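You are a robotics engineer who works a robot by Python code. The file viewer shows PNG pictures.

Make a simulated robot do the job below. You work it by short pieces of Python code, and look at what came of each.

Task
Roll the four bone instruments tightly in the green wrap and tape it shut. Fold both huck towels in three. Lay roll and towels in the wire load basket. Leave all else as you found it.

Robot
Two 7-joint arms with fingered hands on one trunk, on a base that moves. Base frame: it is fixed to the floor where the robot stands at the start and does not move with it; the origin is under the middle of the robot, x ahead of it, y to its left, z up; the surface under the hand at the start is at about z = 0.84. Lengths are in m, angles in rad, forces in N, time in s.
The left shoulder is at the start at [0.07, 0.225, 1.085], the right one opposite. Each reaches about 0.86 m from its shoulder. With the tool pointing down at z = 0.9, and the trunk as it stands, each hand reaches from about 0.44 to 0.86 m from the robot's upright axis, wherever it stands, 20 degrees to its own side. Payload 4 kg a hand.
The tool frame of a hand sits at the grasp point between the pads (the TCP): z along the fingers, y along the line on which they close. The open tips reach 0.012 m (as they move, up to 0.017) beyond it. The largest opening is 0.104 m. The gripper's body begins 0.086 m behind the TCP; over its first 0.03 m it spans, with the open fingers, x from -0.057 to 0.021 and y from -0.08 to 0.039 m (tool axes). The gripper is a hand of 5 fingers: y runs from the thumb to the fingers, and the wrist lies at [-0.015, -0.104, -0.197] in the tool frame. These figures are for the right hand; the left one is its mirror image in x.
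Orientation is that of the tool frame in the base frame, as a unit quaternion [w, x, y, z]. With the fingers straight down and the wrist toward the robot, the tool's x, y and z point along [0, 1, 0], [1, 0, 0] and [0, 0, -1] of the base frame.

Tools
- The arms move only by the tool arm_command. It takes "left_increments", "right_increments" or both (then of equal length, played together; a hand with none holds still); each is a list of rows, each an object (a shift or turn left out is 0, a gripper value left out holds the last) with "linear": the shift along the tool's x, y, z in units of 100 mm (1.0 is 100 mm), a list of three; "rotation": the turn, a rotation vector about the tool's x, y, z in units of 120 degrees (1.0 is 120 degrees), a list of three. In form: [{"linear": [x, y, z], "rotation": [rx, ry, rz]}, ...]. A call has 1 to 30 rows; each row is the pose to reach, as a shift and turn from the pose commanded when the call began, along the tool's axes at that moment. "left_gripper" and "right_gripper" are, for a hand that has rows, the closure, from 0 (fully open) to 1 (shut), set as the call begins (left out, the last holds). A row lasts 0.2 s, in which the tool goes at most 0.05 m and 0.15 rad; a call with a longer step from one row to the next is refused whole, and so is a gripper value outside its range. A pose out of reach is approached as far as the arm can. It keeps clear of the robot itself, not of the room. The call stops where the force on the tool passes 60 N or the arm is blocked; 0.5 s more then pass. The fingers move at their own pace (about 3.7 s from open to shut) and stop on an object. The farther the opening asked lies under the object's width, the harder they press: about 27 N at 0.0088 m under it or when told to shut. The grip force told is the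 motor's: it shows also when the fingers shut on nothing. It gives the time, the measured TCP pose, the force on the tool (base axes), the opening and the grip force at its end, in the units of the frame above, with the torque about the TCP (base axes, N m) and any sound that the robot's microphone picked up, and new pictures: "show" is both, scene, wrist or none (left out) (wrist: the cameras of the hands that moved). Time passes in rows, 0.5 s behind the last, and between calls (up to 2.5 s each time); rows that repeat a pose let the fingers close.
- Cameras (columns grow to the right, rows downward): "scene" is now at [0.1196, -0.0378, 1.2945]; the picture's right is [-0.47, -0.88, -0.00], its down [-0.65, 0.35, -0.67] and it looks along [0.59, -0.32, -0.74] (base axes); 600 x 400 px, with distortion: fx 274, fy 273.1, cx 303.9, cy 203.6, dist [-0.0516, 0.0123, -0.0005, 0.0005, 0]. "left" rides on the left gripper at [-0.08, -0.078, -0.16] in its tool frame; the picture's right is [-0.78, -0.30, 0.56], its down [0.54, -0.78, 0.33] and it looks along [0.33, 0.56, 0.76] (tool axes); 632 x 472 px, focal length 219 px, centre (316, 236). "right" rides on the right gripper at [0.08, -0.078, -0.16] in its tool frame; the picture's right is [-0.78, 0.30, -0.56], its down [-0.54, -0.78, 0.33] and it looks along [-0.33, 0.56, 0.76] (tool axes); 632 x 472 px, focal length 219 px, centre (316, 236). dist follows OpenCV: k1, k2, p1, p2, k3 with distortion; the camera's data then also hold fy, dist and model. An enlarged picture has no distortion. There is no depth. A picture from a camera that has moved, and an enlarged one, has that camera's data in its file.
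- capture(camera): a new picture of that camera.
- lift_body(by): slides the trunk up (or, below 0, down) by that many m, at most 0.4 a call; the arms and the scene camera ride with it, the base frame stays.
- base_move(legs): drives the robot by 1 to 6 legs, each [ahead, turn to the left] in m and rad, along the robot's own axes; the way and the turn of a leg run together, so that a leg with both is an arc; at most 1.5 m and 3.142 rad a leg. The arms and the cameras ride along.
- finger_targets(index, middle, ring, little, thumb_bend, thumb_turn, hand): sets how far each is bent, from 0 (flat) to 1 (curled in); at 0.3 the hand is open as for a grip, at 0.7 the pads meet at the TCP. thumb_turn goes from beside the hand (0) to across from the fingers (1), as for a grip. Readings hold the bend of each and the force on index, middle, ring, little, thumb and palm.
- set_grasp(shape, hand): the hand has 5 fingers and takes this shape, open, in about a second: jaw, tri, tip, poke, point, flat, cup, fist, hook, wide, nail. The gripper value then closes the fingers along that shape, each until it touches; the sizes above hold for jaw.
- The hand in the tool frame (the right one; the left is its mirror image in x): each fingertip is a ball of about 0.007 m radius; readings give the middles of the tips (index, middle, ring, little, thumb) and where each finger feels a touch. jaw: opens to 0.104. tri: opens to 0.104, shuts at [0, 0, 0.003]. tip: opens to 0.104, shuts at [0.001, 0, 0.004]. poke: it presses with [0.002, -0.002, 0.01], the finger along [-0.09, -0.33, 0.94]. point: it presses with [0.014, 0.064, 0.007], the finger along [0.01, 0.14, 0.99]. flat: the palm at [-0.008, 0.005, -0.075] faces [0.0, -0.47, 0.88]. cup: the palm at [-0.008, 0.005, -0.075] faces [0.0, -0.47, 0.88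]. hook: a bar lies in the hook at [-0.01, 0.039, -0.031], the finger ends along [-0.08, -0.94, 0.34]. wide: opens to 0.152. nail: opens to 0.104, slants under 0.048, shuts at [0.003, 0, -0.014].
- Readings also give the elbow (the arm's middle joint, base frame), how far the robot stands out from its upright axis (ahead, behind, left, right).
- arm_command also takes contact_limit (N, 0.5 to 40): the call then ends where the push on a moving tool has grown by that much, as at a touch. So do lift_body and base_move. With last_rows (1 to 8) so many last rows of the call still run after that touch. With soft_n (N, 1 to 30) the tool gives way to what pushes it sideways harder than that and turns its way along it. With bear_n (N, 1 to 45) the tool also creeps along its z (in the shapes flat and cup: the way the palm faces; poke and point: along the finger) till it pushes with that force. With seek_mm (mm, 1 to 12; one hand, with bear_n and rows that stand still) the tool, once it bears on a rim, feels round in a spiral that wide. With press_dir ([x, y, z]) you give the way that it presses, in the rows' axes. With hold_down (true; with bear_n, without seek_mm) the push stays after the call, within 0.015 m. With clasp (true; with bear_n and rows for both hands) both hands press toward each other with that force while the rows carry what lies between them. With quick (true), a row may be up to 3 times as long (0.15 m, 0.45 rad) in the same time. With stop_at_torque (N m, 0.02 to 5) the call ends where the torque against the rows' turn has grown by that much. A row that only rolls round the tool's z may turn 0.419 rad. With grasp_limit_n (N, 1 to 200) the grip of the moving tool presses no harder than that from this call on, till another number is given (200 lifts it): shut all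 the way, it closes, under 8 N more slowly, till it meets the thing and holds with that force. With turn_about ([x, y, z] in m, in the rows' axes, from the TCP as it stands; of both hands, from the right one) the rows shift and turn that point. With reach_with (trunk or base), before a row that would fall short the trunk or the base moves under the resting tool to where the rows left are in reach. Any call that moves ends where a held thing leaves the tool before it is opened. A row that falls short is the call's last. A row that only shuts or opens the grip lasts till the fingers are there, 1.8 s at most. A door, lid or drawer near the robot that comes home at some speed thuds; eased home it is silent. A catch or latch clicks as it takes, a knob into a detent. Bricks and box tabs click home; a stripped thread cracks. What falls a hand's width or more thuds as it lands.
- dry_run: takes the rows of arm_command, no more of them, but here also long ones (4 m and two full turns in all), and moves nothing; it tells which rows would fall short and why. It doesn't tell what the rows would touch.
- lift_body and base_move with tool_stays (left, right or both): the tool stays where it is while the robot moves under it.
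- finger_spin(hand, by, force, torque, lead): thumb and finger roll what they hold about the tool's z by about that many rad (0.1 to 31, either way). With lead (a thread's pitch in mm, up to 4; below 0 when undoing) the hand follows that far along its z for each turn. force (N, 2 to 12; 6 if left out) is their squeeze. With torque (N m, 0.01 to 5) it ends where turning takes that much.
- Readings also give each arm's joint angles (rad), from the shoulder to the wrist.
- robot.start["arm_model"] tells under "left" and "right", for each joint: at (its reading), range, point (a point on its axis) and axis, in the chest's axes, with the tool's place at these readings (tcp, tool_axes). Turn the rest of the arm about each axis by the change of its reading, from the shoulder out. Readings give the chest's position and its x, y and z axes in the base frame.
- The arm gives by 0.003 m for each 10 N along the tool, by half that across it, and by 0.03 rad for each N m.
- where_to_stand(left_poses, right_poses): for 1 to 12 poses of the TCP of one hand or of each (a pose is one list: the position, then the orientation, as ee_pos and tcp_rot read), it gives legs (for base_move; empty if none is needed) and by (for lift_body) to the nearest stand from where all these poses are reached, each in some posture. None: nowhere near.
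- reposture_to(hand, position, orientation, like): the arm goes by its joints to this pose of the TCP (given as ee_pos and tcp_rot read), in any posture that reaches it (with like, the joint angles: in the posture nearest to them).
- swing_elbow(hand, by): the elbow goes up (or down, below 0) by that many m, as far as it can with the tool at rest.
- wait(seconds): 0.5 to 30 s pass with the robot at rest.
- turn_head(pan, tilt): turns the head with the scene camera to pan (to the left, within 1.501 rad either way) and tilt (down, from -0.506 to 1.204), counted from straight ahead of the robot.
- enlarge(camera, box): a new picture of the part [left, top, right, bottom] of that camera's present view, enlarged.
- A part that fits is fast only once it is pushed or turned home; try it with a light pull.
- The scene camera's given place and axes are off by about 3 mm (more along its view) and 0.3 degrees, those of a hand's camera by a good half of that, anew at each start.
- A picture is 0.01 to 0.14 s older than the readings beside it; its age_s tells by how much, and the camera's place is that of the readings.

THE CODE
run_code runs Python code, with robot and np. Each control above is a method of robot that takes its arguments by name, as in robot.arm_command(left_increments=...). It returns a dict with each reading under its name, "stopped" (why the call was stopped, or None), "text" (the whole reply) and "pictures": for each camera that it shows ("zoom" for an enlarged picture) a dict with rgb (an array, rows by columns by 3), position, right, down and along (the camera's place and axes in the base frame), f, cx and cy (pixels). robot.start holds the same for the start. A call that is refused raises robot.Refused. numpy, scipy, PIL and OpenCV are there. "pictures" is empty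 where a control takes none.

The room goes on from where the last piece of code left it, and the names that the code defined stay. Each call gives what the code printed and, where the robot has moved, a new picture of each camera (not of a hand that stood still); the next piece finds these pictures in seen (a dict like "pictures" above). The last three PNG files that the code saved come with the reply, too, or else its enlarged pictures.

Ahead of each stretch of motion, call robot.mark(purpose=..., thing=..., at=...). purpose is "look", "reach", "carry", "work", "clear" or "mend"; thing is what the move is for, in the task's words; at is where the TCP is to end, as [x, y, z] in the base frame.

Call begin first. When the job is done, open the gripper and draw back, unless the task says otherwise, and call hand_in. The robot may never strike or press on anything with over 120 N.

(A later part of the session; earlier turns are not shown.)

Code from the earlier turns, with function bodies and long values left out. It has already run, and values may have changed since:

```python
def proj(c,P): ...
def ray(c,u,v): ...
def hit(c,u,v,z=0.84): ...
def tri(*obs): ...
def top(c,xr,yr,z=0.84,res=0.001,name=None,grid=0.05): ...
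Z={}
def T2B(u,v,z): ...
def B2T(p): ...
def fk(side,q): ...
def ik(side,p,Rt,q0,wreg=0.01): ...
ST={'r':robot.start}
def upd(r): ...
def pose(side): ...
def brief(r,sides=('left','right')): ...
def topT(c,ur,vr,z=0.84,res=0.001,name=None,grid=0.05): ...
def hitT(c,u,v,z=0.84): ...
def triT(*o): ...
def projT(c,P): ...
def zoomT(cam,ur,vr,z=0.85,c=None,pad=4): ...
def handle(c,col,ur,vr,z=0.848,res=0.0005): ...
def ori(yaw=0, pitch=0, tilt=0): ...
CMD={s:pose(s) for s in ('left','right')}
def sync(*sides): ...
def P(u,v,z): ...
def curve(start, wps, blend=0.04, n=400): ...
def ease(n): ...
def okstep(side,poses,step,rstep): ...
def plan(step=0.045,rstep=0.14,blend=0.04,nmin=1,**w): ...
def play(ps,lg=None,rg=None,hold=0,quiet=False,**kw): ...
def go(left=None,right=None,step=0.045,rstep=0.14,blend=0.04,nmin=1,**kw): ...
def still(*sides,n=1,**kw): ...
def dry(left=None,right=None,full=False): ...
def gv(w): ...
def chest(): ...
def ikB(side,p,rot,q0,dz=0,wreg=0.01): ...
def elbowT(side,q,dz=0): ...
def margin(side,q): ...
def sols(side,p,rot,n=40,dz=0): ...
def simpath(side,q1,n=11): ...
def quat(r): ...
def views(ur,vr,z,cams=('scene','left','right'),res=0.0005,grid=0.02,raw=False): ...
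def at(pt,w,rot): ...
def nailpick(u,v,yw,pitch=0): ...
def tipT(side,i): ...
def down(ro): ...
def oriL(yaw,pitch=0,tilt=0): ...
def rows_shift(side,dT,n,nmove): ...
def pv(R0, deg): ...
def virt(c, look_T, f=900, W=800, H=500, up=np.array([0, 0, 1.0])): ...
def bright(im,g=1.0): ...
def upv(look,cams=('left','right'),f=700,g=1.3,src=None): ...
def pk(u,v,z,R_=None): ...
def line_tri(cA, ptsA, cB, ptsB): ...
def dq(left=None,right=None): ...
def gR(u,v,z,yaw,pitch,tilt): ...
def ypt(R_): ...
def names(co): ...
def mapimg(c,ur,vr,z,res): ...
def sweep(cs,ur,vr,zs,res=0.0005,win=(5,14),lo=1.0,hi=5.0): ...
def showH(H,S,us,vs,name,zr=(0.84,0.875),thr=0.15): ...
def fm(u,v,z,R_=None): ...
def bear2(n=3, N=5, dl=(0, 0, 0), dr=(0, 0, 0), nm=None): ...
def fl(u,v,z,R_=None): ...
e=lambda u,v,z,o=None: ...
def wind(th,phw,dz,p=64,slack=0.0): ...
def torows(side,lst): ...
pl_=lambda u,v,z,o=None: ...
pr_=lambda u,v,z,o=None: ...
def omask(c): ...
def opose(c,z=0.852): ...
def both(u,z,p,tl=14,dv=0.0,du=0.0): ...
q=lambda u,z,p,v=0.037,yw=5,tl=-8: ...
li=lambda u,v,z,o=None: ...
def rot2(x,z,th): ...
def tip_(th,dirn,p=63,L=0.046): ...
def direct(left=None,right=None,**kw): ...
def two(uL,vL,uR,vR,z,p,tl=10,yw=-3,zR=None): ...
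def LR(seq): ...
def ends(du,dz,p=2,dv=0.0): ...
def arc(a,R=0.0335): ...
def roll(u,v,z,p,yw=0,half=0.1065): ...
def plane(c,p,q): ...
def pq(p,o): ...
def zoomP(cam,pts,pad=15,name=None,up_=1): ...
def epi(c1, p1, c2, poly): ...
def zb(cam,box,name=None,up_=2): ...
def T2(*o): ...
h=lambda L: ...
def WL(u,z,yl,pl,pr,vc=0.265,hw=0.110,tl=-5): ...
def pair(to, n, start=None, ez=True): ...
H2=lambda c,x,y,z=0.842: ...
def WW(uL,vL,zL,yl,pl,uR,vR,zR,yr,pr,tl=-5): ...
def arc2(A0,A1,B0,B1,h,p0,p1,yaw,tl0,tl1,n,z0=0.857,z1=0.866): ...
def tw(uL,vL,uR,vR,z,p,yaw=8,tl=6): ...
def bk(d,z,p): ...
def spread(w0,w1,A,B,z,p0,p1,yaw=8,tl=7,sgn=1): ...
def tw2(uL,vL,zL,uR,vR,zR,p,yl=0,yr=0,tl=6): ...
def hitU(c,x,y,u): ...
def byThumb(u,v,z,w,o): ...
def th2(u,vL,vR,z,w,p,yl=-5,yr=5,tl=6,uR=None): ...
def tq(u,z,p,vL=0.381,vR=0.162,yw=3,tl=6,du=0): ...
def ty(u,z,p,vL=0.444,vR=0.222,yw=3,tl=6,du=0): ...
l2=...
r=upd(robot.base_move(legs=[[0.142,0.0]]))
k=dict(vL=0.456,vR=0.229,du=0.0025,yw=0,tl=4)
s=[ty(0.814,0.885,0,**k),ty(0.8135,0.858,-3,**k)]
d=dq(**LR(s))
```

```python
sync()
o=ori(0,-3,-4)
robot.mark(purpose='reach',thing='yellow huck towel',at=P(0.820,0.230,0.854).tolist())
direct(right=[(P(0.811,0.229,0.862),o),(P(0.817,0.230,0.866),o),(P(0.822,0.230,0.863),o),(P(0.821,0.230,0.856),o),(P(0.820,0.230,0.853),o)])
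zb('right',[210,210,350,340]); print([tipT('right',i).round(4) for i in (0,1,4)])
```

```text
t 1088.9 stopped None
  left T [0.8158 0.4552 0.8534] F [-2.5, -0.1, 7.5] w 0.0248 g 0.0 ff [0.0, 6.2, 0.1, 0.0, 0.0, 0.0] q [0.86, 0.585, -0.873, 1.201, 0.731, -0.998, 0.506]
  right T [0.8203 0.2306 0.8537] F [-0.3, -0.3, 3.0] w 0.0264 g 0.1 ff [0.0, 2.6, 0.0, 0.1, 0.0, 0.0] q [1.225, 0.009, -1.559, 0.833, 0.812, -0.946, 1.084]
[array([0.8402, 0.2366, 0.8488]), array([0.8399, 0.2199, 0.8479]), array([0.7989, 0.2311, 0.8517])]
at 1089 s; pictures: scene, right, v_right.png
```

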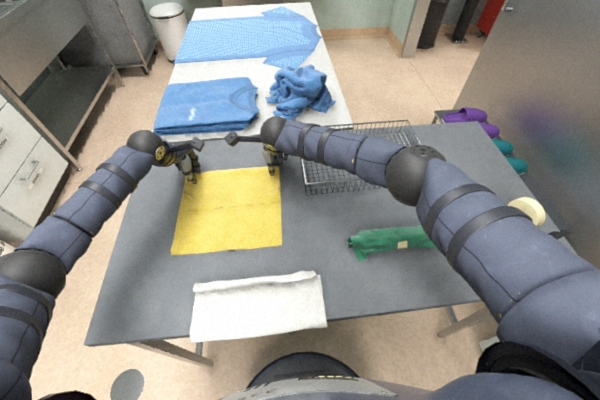

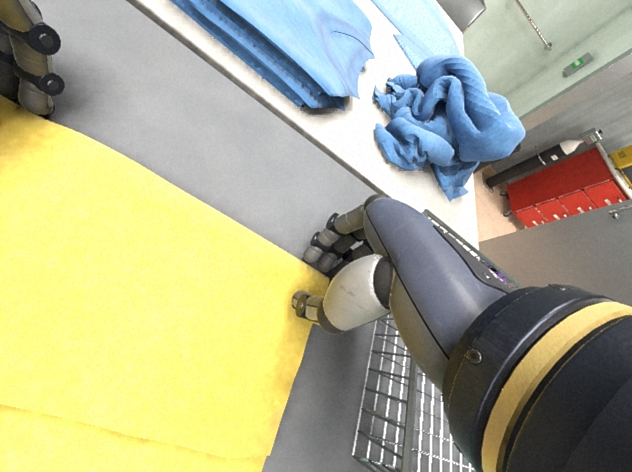

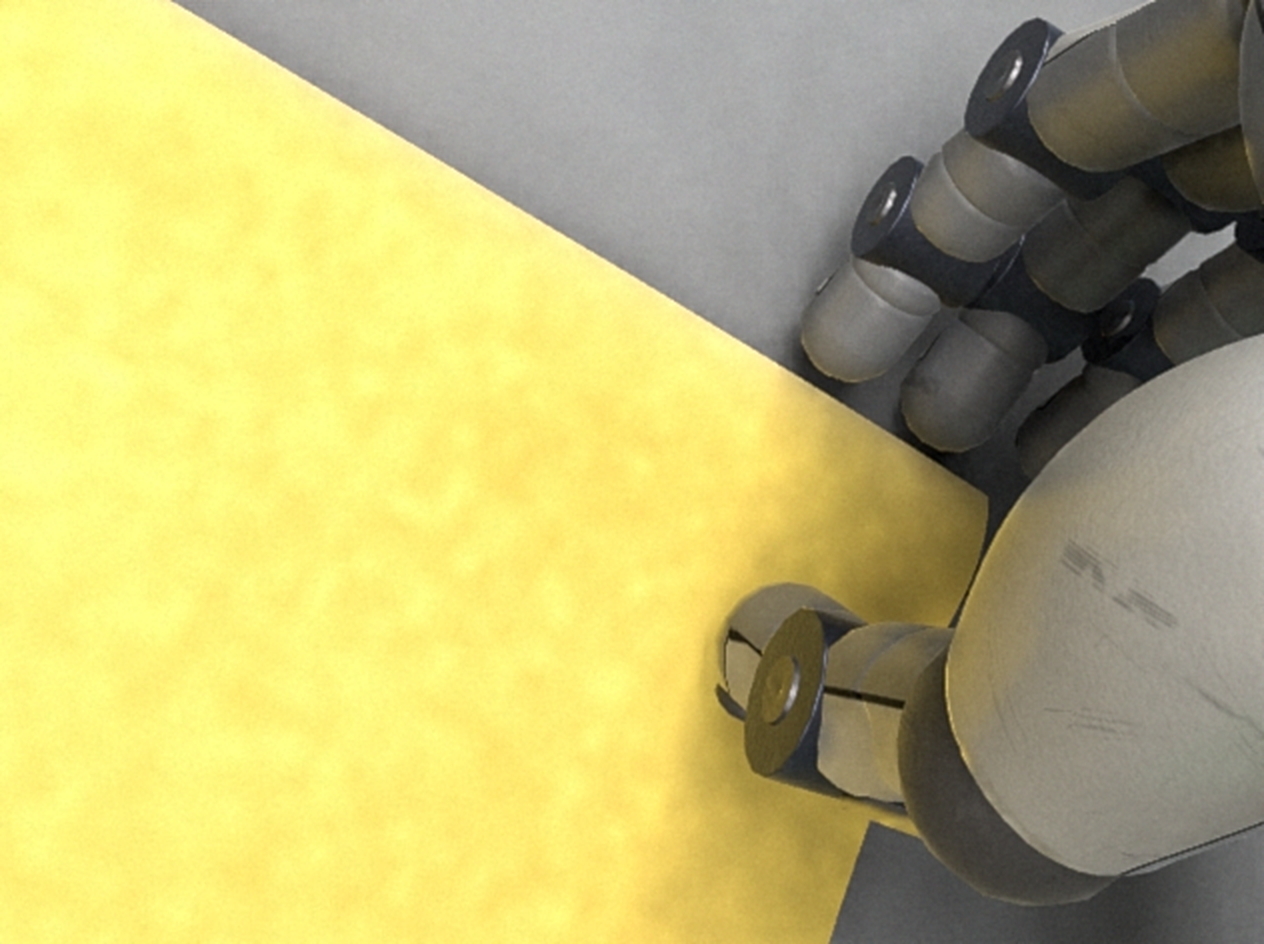

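```python
sync()
pl,pr_=B2T(CMD['left'][0]),B2T(CMD['right'][0])
def yy(du,z,p): return (P(pl[0]+du,pl[1],z),ori(0,p,4)),(P(pr_[0]+du,pr_[1],z),ori(0,p,-4))
s=[yy(-0.0008*k,0.853,min(1,-3+2*k)) for k in range(1,10)]
direct(**LR(s),bear_n=6,lg=1.0,rg=1.0,grasp_limit_n=7); sync()
still('left','right',n=2,bear_n=4,lg=1.0,rg=1.0,grasp_limit_n=22); sync()
robot.mark(purpose='work',thing='yellow huck towel',at=P(0.80,0.342,0.895).tolist())
go(**LR([yy(-0.018,0.90,8)]),step=0.015)
zb('left',[280,180,480,380]); zb('right',[150,180,350,380]); views((0.52,0.88),(0.16,0.53),0.845,cams=('scene',),res=0.0005)
```

```text
t 1091.0 stopped None
  left T [0.8084 0.4548 0.8542] F [-1.9, -2.0, 4.9] w 0.0 g 6.7 ff [0.0, 0.8, 0.0, 0.0, 0.1, 0.0] q [0.812, 0.625, -0.862, 1.288, 0.689, -0.962, 0.55]
  right T [0.8135 0.231  0.8547] F [2.3, -1.5, 5.7] w 0.0 g 6.9 ff [0.0, 0.0, 0.0, 0.0, 0.0, 0.0] q [1.215, 0.063, -1.58, 0.962, 0.707, -0.946, 1.196]
t 1092.0 stopped None
  left T [0.8076 0.4547 0.854 ] F [-2.8, -2.4, 5.1] w 0.0 g 22.6 ff [0.0, 0.0, 0.1, 0.0, 0.1, 0.0] q [0.812, 0.625, -0.862, 1.288, 0.691, -0.963, 0.55]
  right T [0.8123 0.2314 0.8545] F [0.1, -0.7, 3.4] w 0.0 g 22.5 ff [0.1, 0.0, 0.1, 0.0, 0.1, 0.1] q [1.213, 0.065, -1.58, 0.965, 0.705, -0.949, 1.197]
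t 1094.0 stopped None
  left T [0.7979 0.4557 0.8974] F [-0.9, 0.7, -0.7] w 0.0 g 21.8 ff [0.1, 0.1, 0.0, 0.1, 0.1, 0.0] q [0.754, 0.716, -0.815, 1.513, 0.574, -0.97, 0.677]
  right T [0.8028 0.2296 0.8977] F [-1.8, 1.1, -1.1] w 0.0 g 21.8 ff [0.0, 0.1, 0.1, 0.0, 0.0, 0.0] q [1.246, 0.159, -1.585, 1.227, 0.527, -1.059, 1.367]
at 1094 s; pictures: scene, right, left, v_left.png, v_right.png, v_scene.png
```

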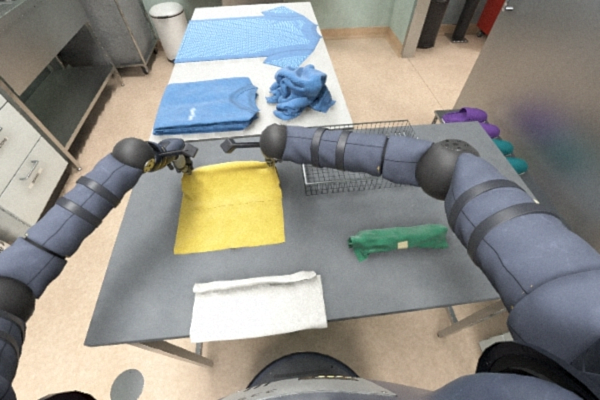

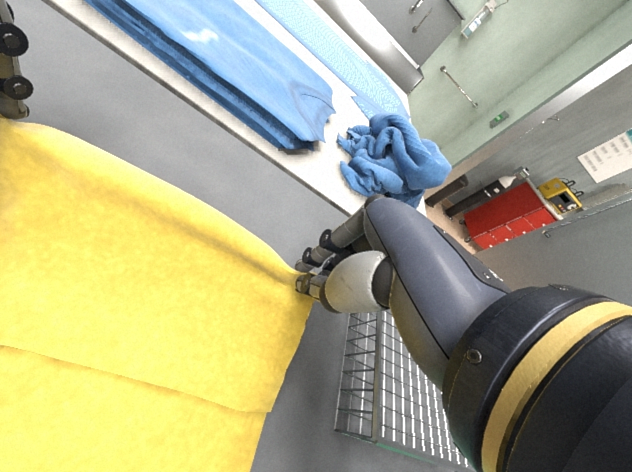

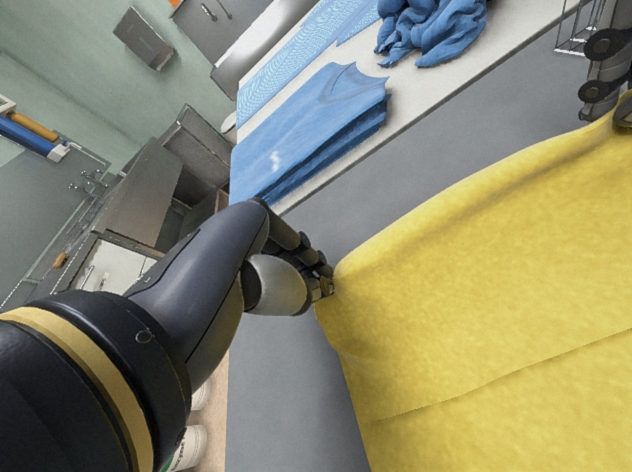

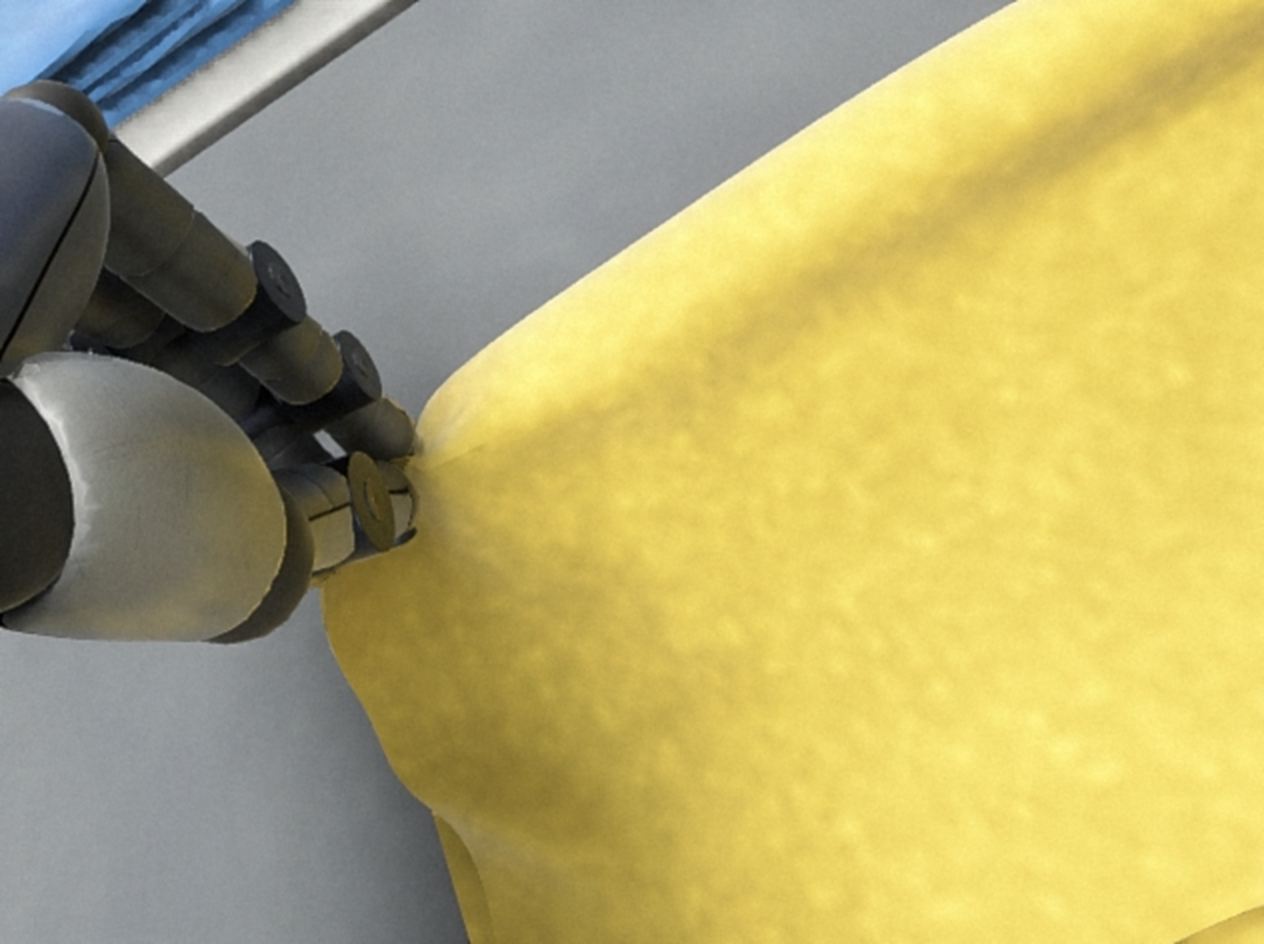

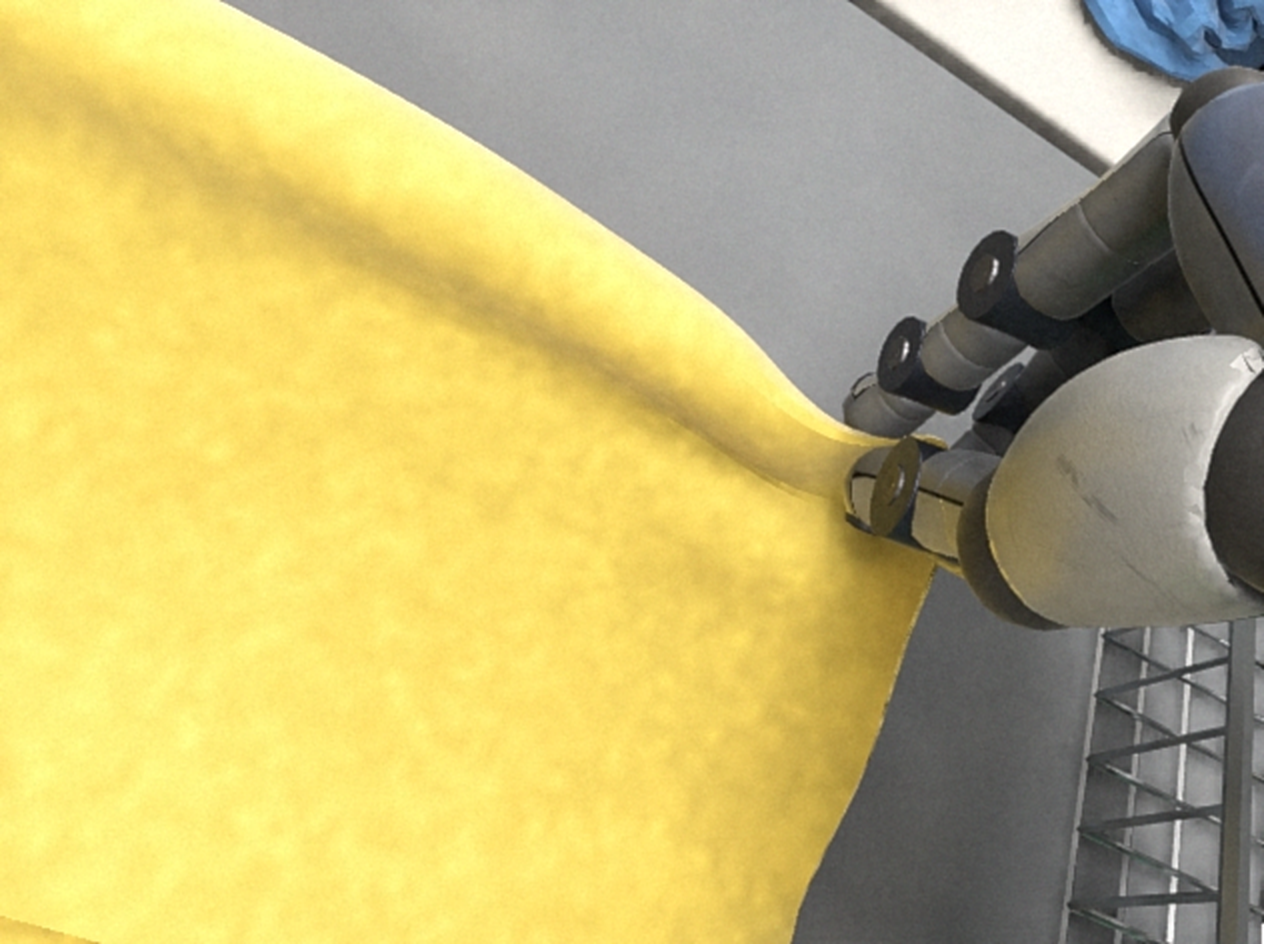

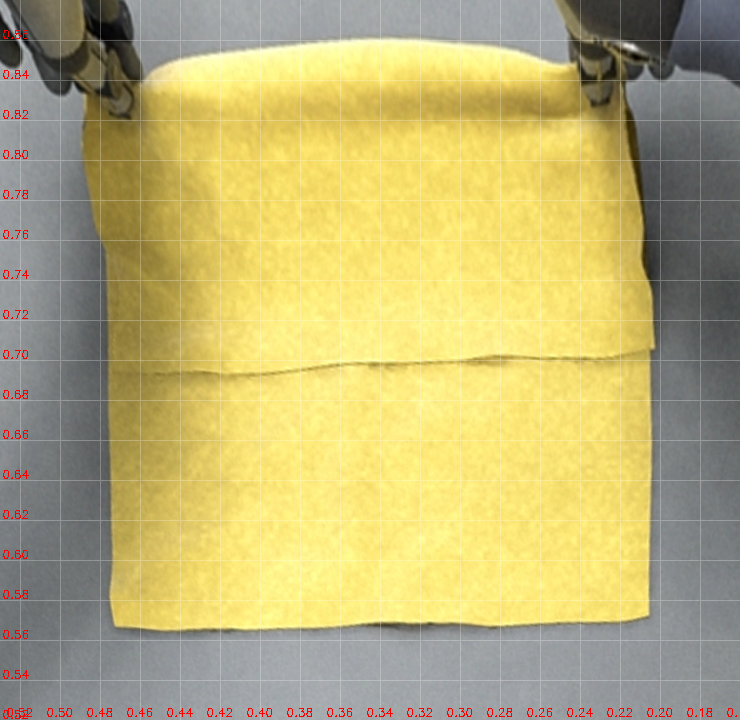

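```python
def yf(u,z,p,dv=0): return (P(u-0.002,0.4545+dv,z),ori(0,p,5)),(P(u+0.002,0.229+dv,z),ori(0,p,-5))
s=[yf(0.772,0.948,14),yf(0.718,0.984,20),yf(0.665,0.974,27),yf(0.618,0.936,35),yf(0.595,0.897,41),yf(0.588,0.867,45)]
d=dq(**LR(s)); print(d)
if 'every' in d:
    robot.mark(purpose='work',thing='yellow huck towel',at=P(0.588,0.342,0.867).tolist())
    go(**LR(s),step=0.017,blend=0.03)
    views((0.50,0.78),(0.16,0.53),0.85,cams=('scene',),res=0.0004); zb('left',[280,150,540,380]); zb('right',[90,150,350,380]);
```

```text
every row is in reach
t 1098.5 stopped None
  left T [0.5859 0.4539 0.8664] F [-3.9, -0.7, 2.7] w 0.0 g 21.7 ff [0.0, 0.1, 0.0, 0.1, 0.1, 0.0] q [-0.375, 0.848, -0.449, 2.089, -1.162, -0.635, 1.859]
  right T [0.5893 0.2303 0.8662] F [-2.3, 0.0, 2.4] w 0.0 g 22.1 ff [0.0, 0.1, 0.1, 0.1, 0.0, 0.0] q [0.929, 0.227, -2.028, 1.843, -0.597, -1.766, 1.976]
at 1098 s; pictures: scene, right, left, v_scene.png, v_left.png, v_right.png
```

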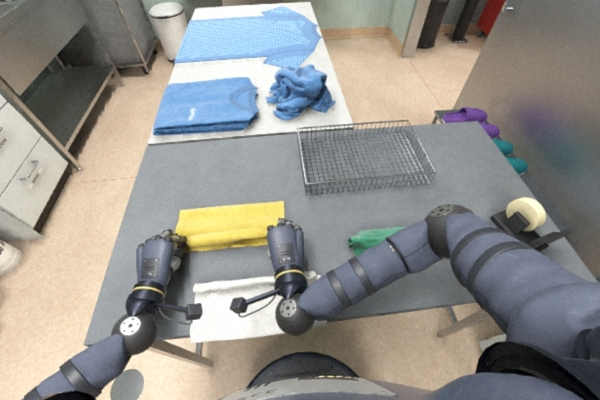

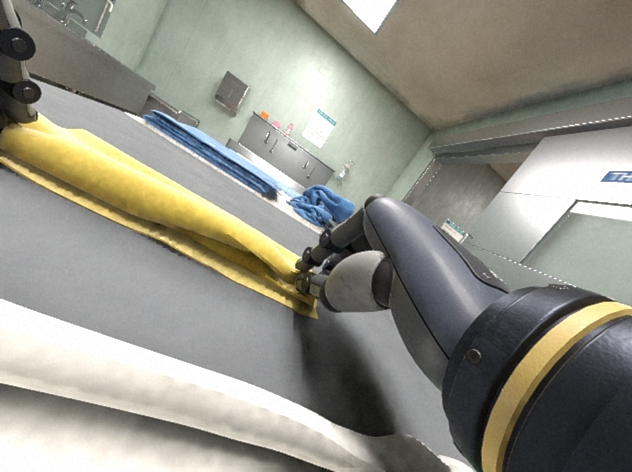

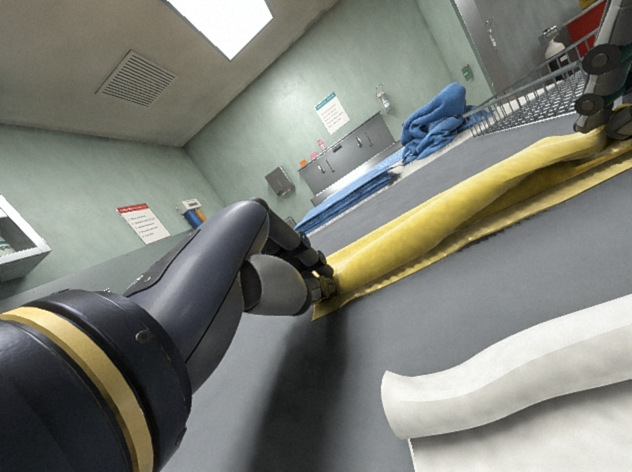

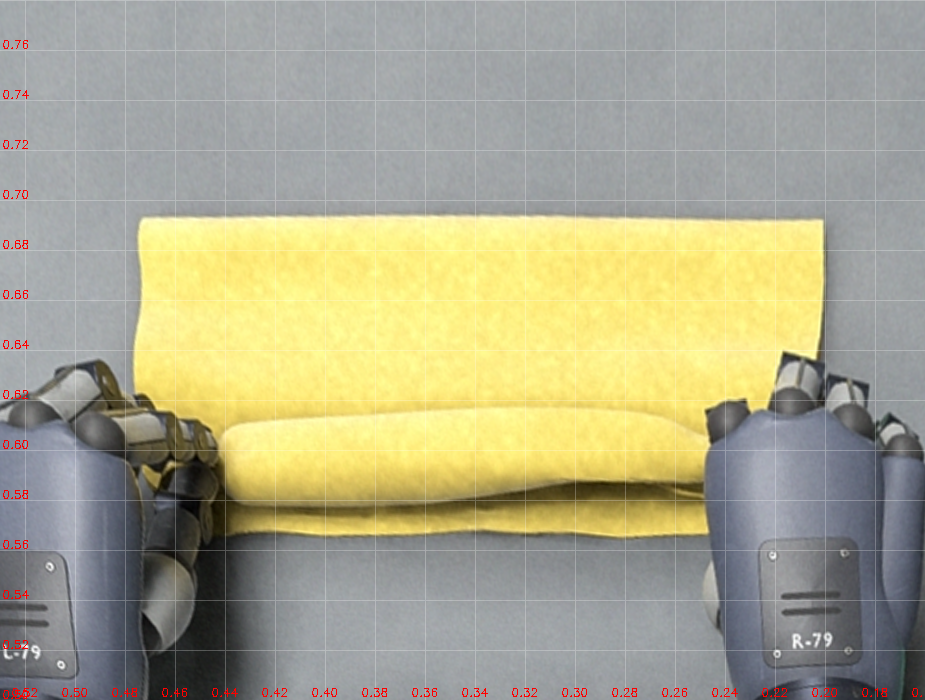

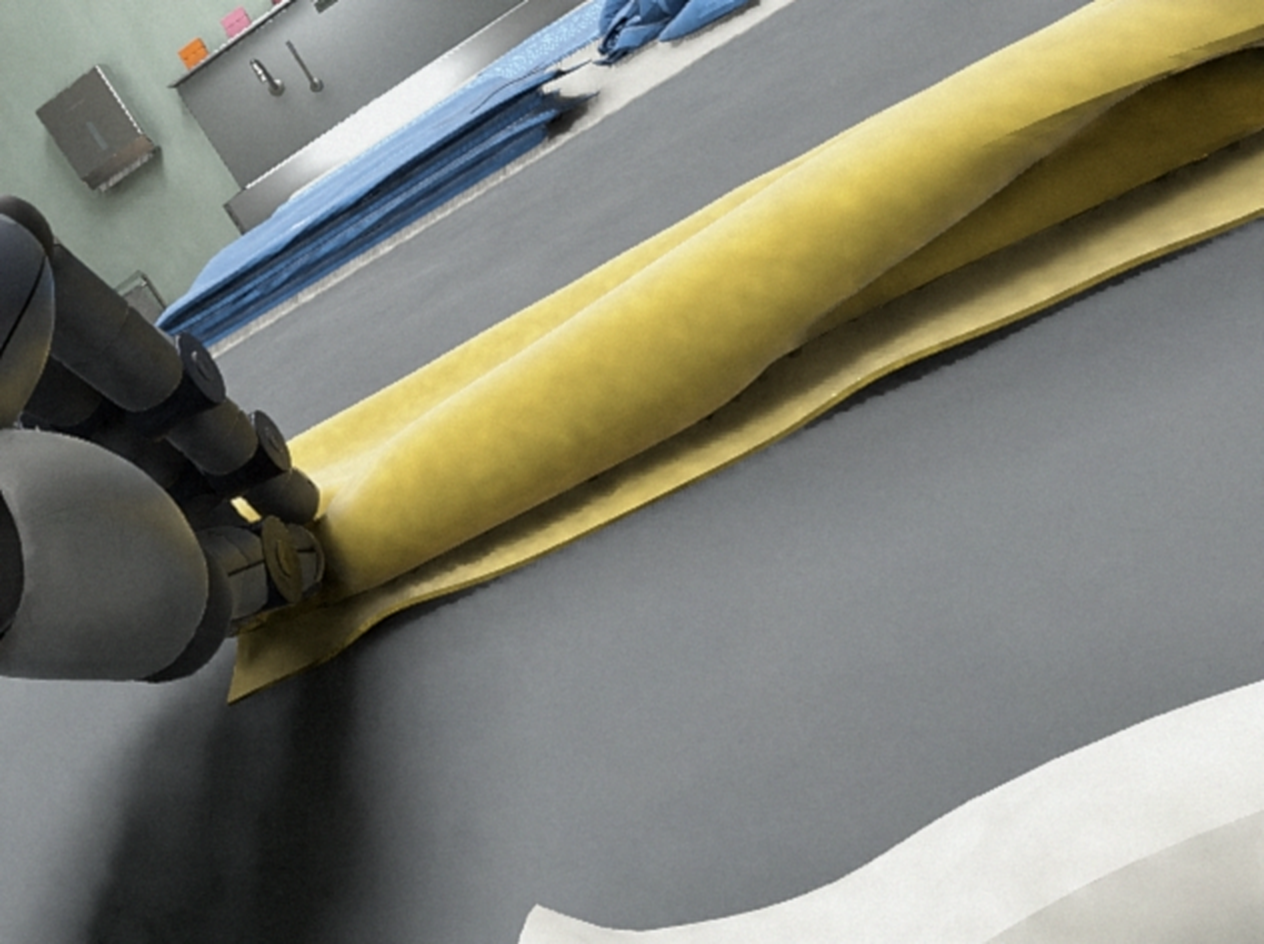

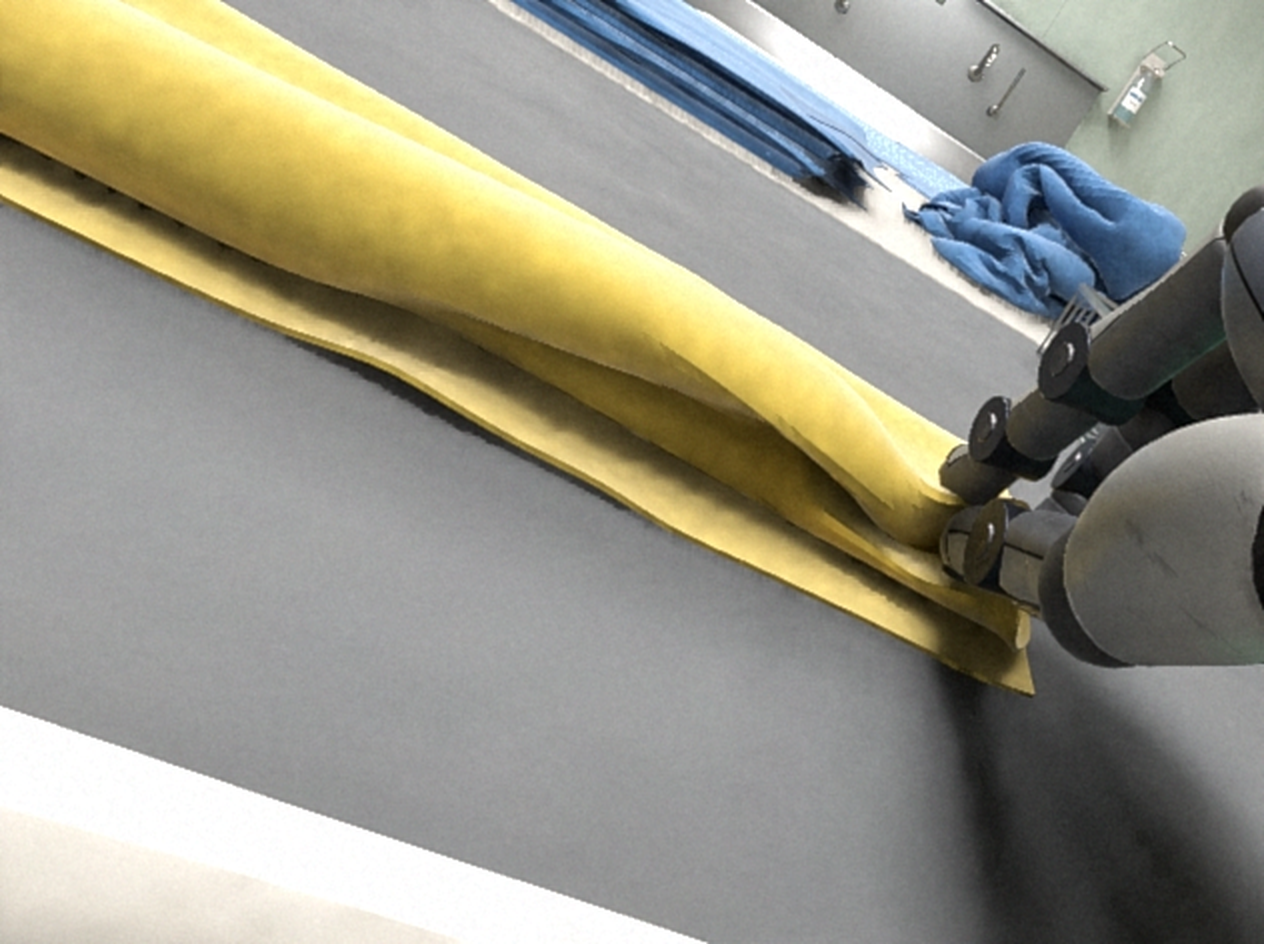

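```python
robot.mark(purpose='clear',thing='yellow huck towel',at=P(0.555,0.342,0.895).tolist())
s=[yf(0.587,0.869,45),yf(0.585,0.870,45),yf(0.580,0.871,44),yf(0.571,0.871,42),yf(0.560,0.872,38),yf(0.550,0.875,32),yf(0.546,0.882,25),yf(0.548,0.890,18),yf(0.553,0.895,13)]
direct(**LR(s),lg=gv(0.016),rg=gv(0.016))
views((0.50,0.78),(0.16,0.53),0.85,cams=('scene',),res=0.0004); zb('left',[280,130,560,380]); zb('right',[70,130,350,380]);
```

```text
t 1100.7 stopped None
  left T [0.5516 0.4545 0.895 ] F [-3.8, 1.2, -1.0] w 0.0172 g 0.0 ff [0.1, 0.0, 0.1, 0.0, 0.0, 0.0] q [-0.059, 1.192, -0.56, 2.386, 0.066, -0.981, 1.278]
  right T [0.5555 0.2287 0.8945] F [-3.3, 1.6, -3.3] w 0.0172 g 0.1 ff [0.1, 0.1, 0.0, 0.0, 0.0, 0.1] q [0.993, 0.316, -1.693, 2.11, 0.068, -1.702, 1.747]
at 1101 s; pictures: scene, right, left, v_scene.png, v_left.png, v_right.png
```

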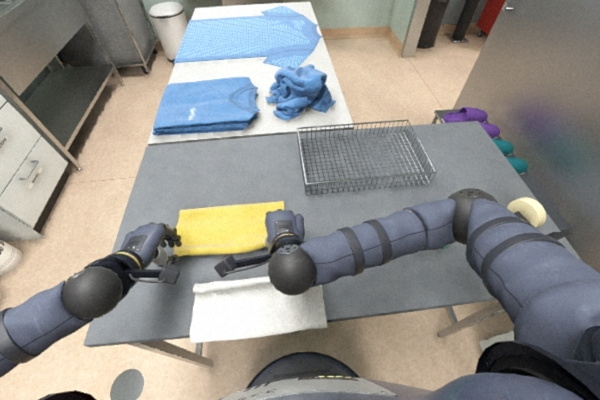

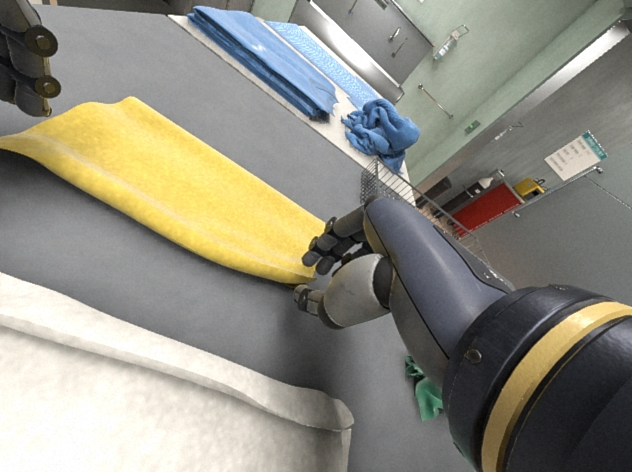

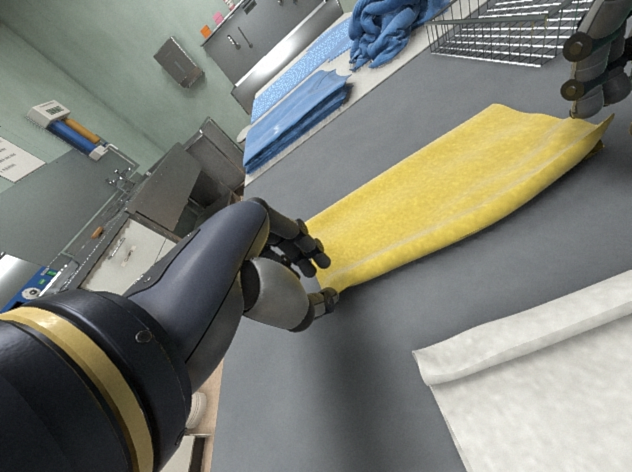

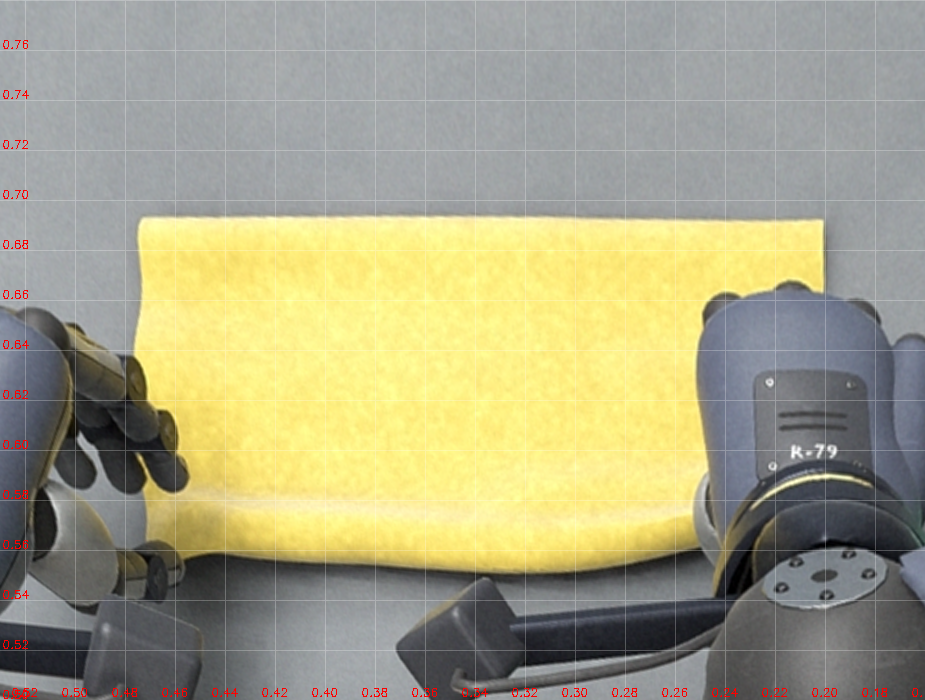

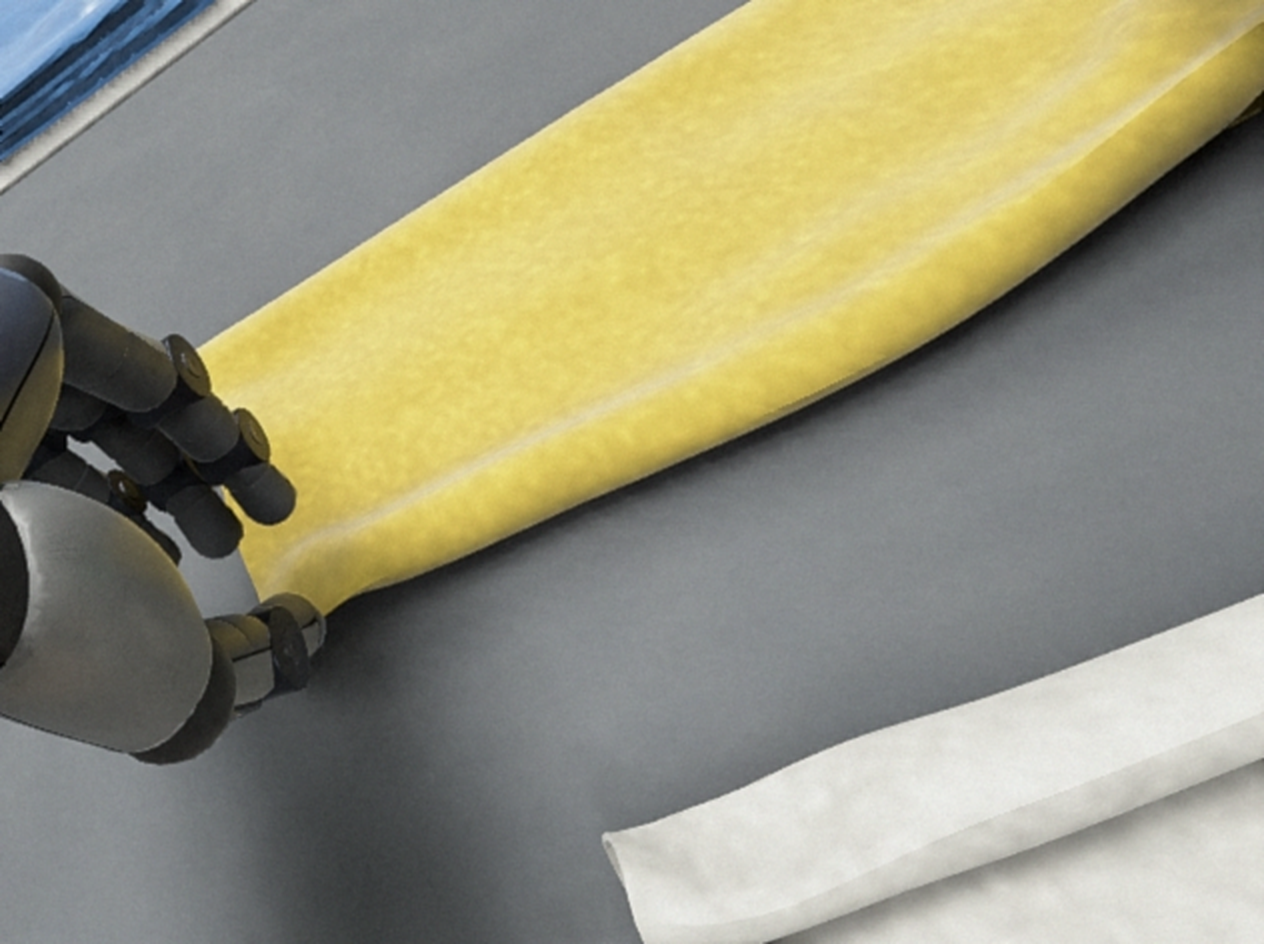

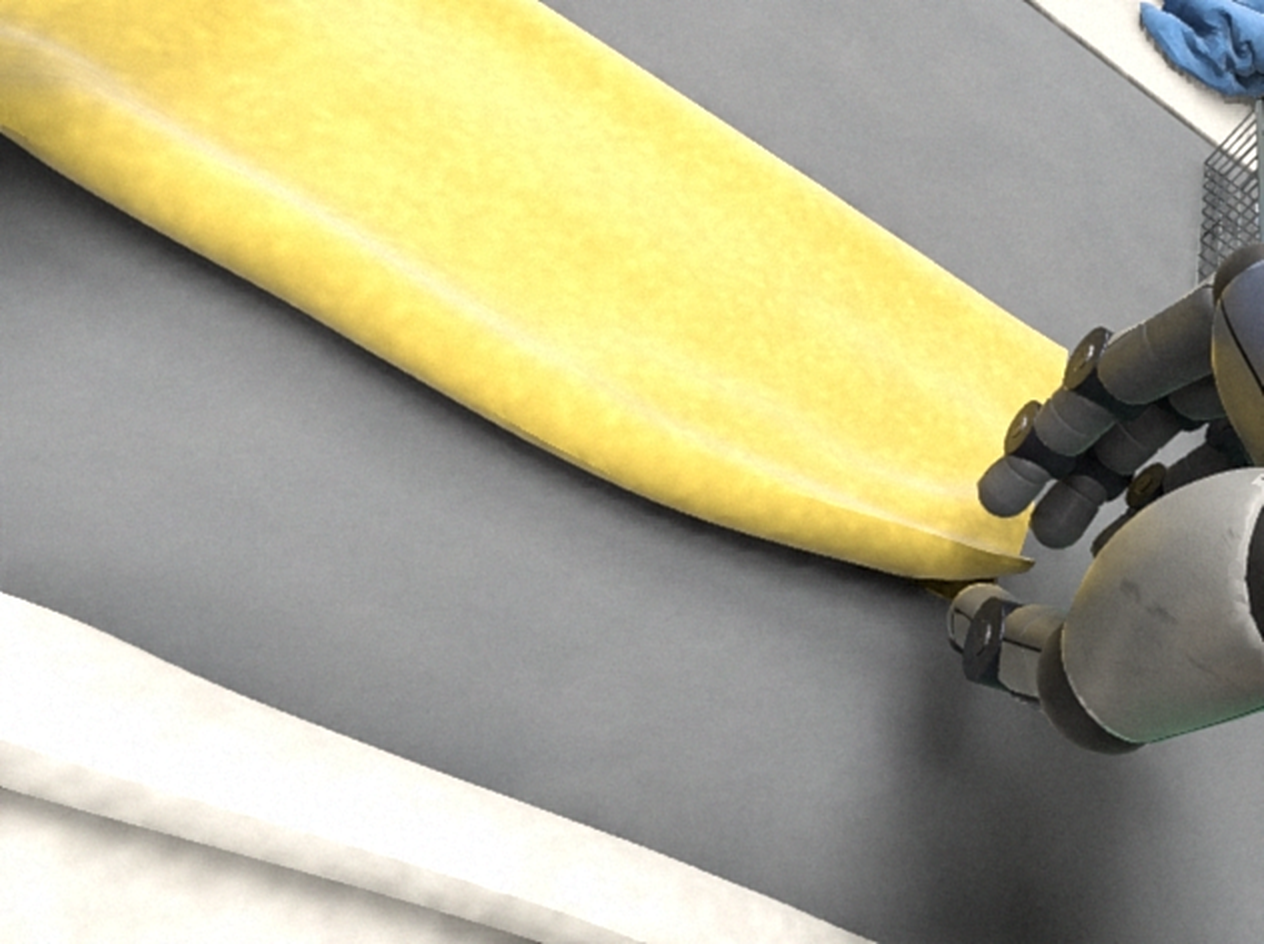

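```python
zb('scene',[290,112,446,202]); Zb=Z['scene']
topT(Zb,(0.66,0.98),(-0.27,0.18),z=0.891,res=0.0005,name='v_top.png',grid=0.02)
topT(Zb,(0.66,0.98),(-0.27,0.18),z=0.843,res=0.0005,name='v_top2.png',grid=0.02)
```

```text
at 1101 s; pictures: v_scene.png, v_top.png, v_top2.png
```

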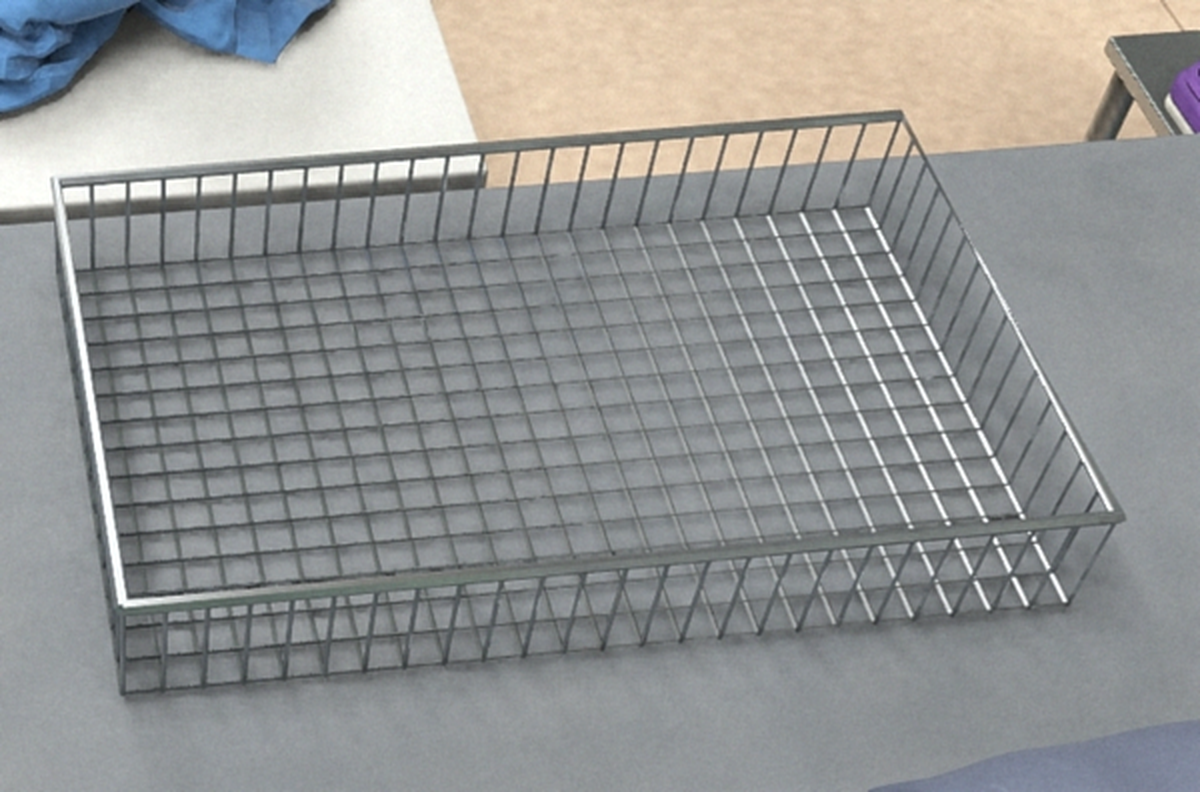

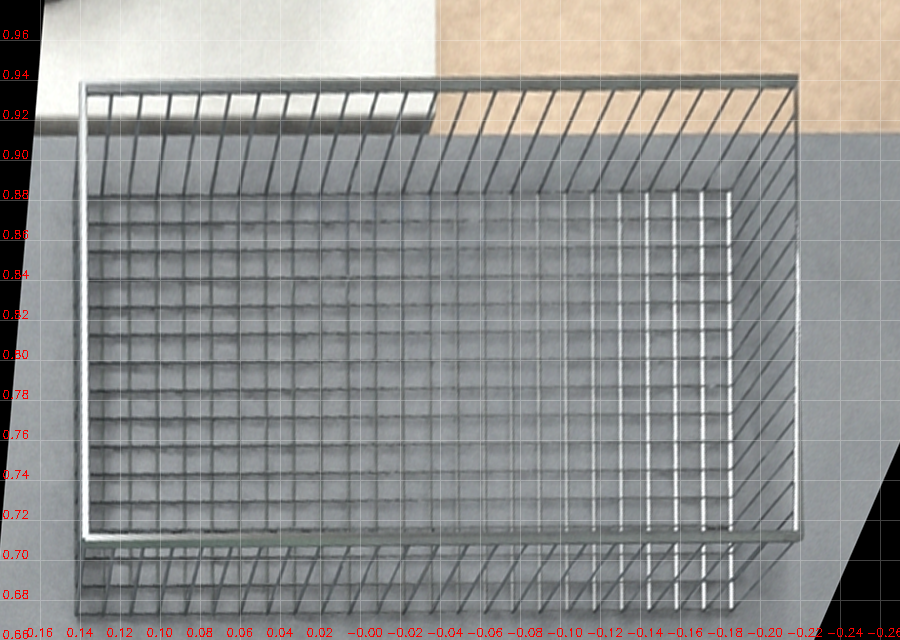

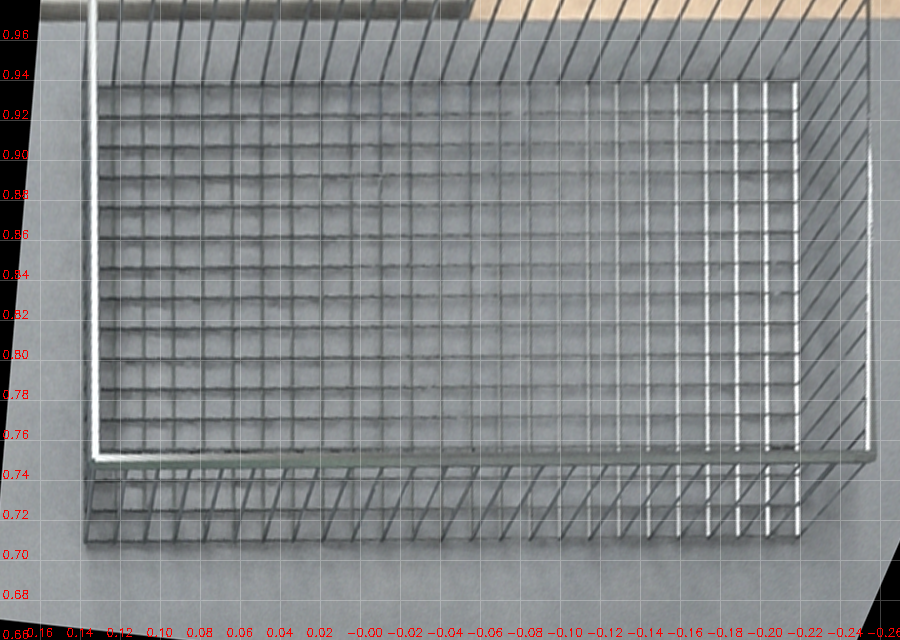

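```python
def tb(u,z,p,vc=-0.04,hw=0.106,tl=3,yw=0): return (P(u,vc+hw,z),ori(-yw,p,tl)),(P(u,vc-hw,z),ori(yw,p,-tl))
ld=[tb(0.92,1.0,38),tb(0.87,0.93,32),tb(0.805,0.872,22)]
print(dq(**LR([tb(0.70,1.04,25,vc=0.2)]+ld)))
print(robot.where_to_stand(left_poses=[pq(*a) for a,b in ld],right_poses=[pq(*b) for a,b in ld])['text'][:200])
def wristT(po):
    p,o=po; return B2T(p+o.apply([0,-0.104,-0.197]))
def reach(bu,bv,hd,zs,seq):
    c,s_=np.cos(hd),np.sin(hd); out=[]
    for a,b in seq:
        sl=np.array([bu+0.07*c-0.225*s_,bv+0.07*s_+0.225*c,zs]); sr=np.array([bu+0.07*c+0.225*s_,bv+0.07*s_-0.225*c,zs])
        out.append((round(np.linalg.norm(wristT(a)-sl),3),round(np.linalg.norm(wristT(b)-sr),3)))
    return out
print(ST['r']['chest position'],ST['r']['trunk travel left (down, up)'])
rl=[roll(0.545,-0.07,0.855,0),roll(0.752,-0.04,0.95,0),roll(0.752,-0.04,0.86,0)]
for st_ in [(0.133,0.202,0),(0.133,0.202,-0.15),(0.14,0.0,0),(0.14,0.03,-0.05)]:
    print(st_,reach(*st_,1.235,ld),reach(*st_,1.235,rl),reach(*st_,1.16,rl))
```

```text
every row is in reach
legs: [[0.0, -0.785], [0.1061, 0.0], [0.0, 0.785]]
by: -0.1
[0.1821, 0.1609, 1.2391] [-0.734, 0.206]
(0.133, 0.202, 0) [(np.float64(0.639), np.float64(0.55)), (np.float64(0.621), np.float64(0.529)), (np.float64(0.598), np.float64(0.502))] [(np.float64(0.471), np.float64(0.347)), (np.float64(0.562), np.float64(0.475)), (np.float64(0.584), np.float64(0.5))] [(np.float64(0.447), np.float64(0.313)), (np.float64(0.555), np.float64(0.466)), (np.float64(0.565), np.float64(0.478))]
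(0.133, 0.202, -0.15) [(np.float64(0.605), np.float64(0.581)), (np.float64(0.589), np.float64(0.559)), (np.float64(0.567), np.float64(0.53))] [(np.float64(0.445), np.float64(0.367)), (np.float64(0.529), np.float64(0.505)), (np.float64(0.551), np.float64(0.528))] [(np.float64(0.419), np.float64(0.336)), (np.float64(0.521), np.float64(0.497)), (np.float64(0.532), np.float64(0.508))]
(0.14, 0.0, 0) [(np.float64(0.548), np.float64(0.531)), (np.float64(0.527), np.float64(0.511)), (np.float64(0.501), np.float64(0.483))] [(np.float64(0.336), np.float64(0.296)), (np.float64(0.466), np.float64(0.449)), (np.float64(0.491), np.float64(0.476))] [(np.float64(0.302), np.float64(0.256)), (np.float64(0.457), np.float64(0.44)), (np.float64(0.469), np.float64(0.453))]
(0.14, 0.03, -0.05) [(np.float64(0.545), np.float64(0.54)), (np.float64(0.526), np.float64(0.518)), (np.float64(0.5), np.float64(0.49))] [(np.float64(0.342), np.float64(0.304)), (np.float64(0.464), np.float64(0.458)), (np.float64(0.489), np.float64(0.484))] [(np.float64(0.308), np.float64(0.265)), (np.float64(0.455), np.float64(0.449)), (np.float64(0.467), np.float64(0.461))]
at 1101 s; pictures: scene
```

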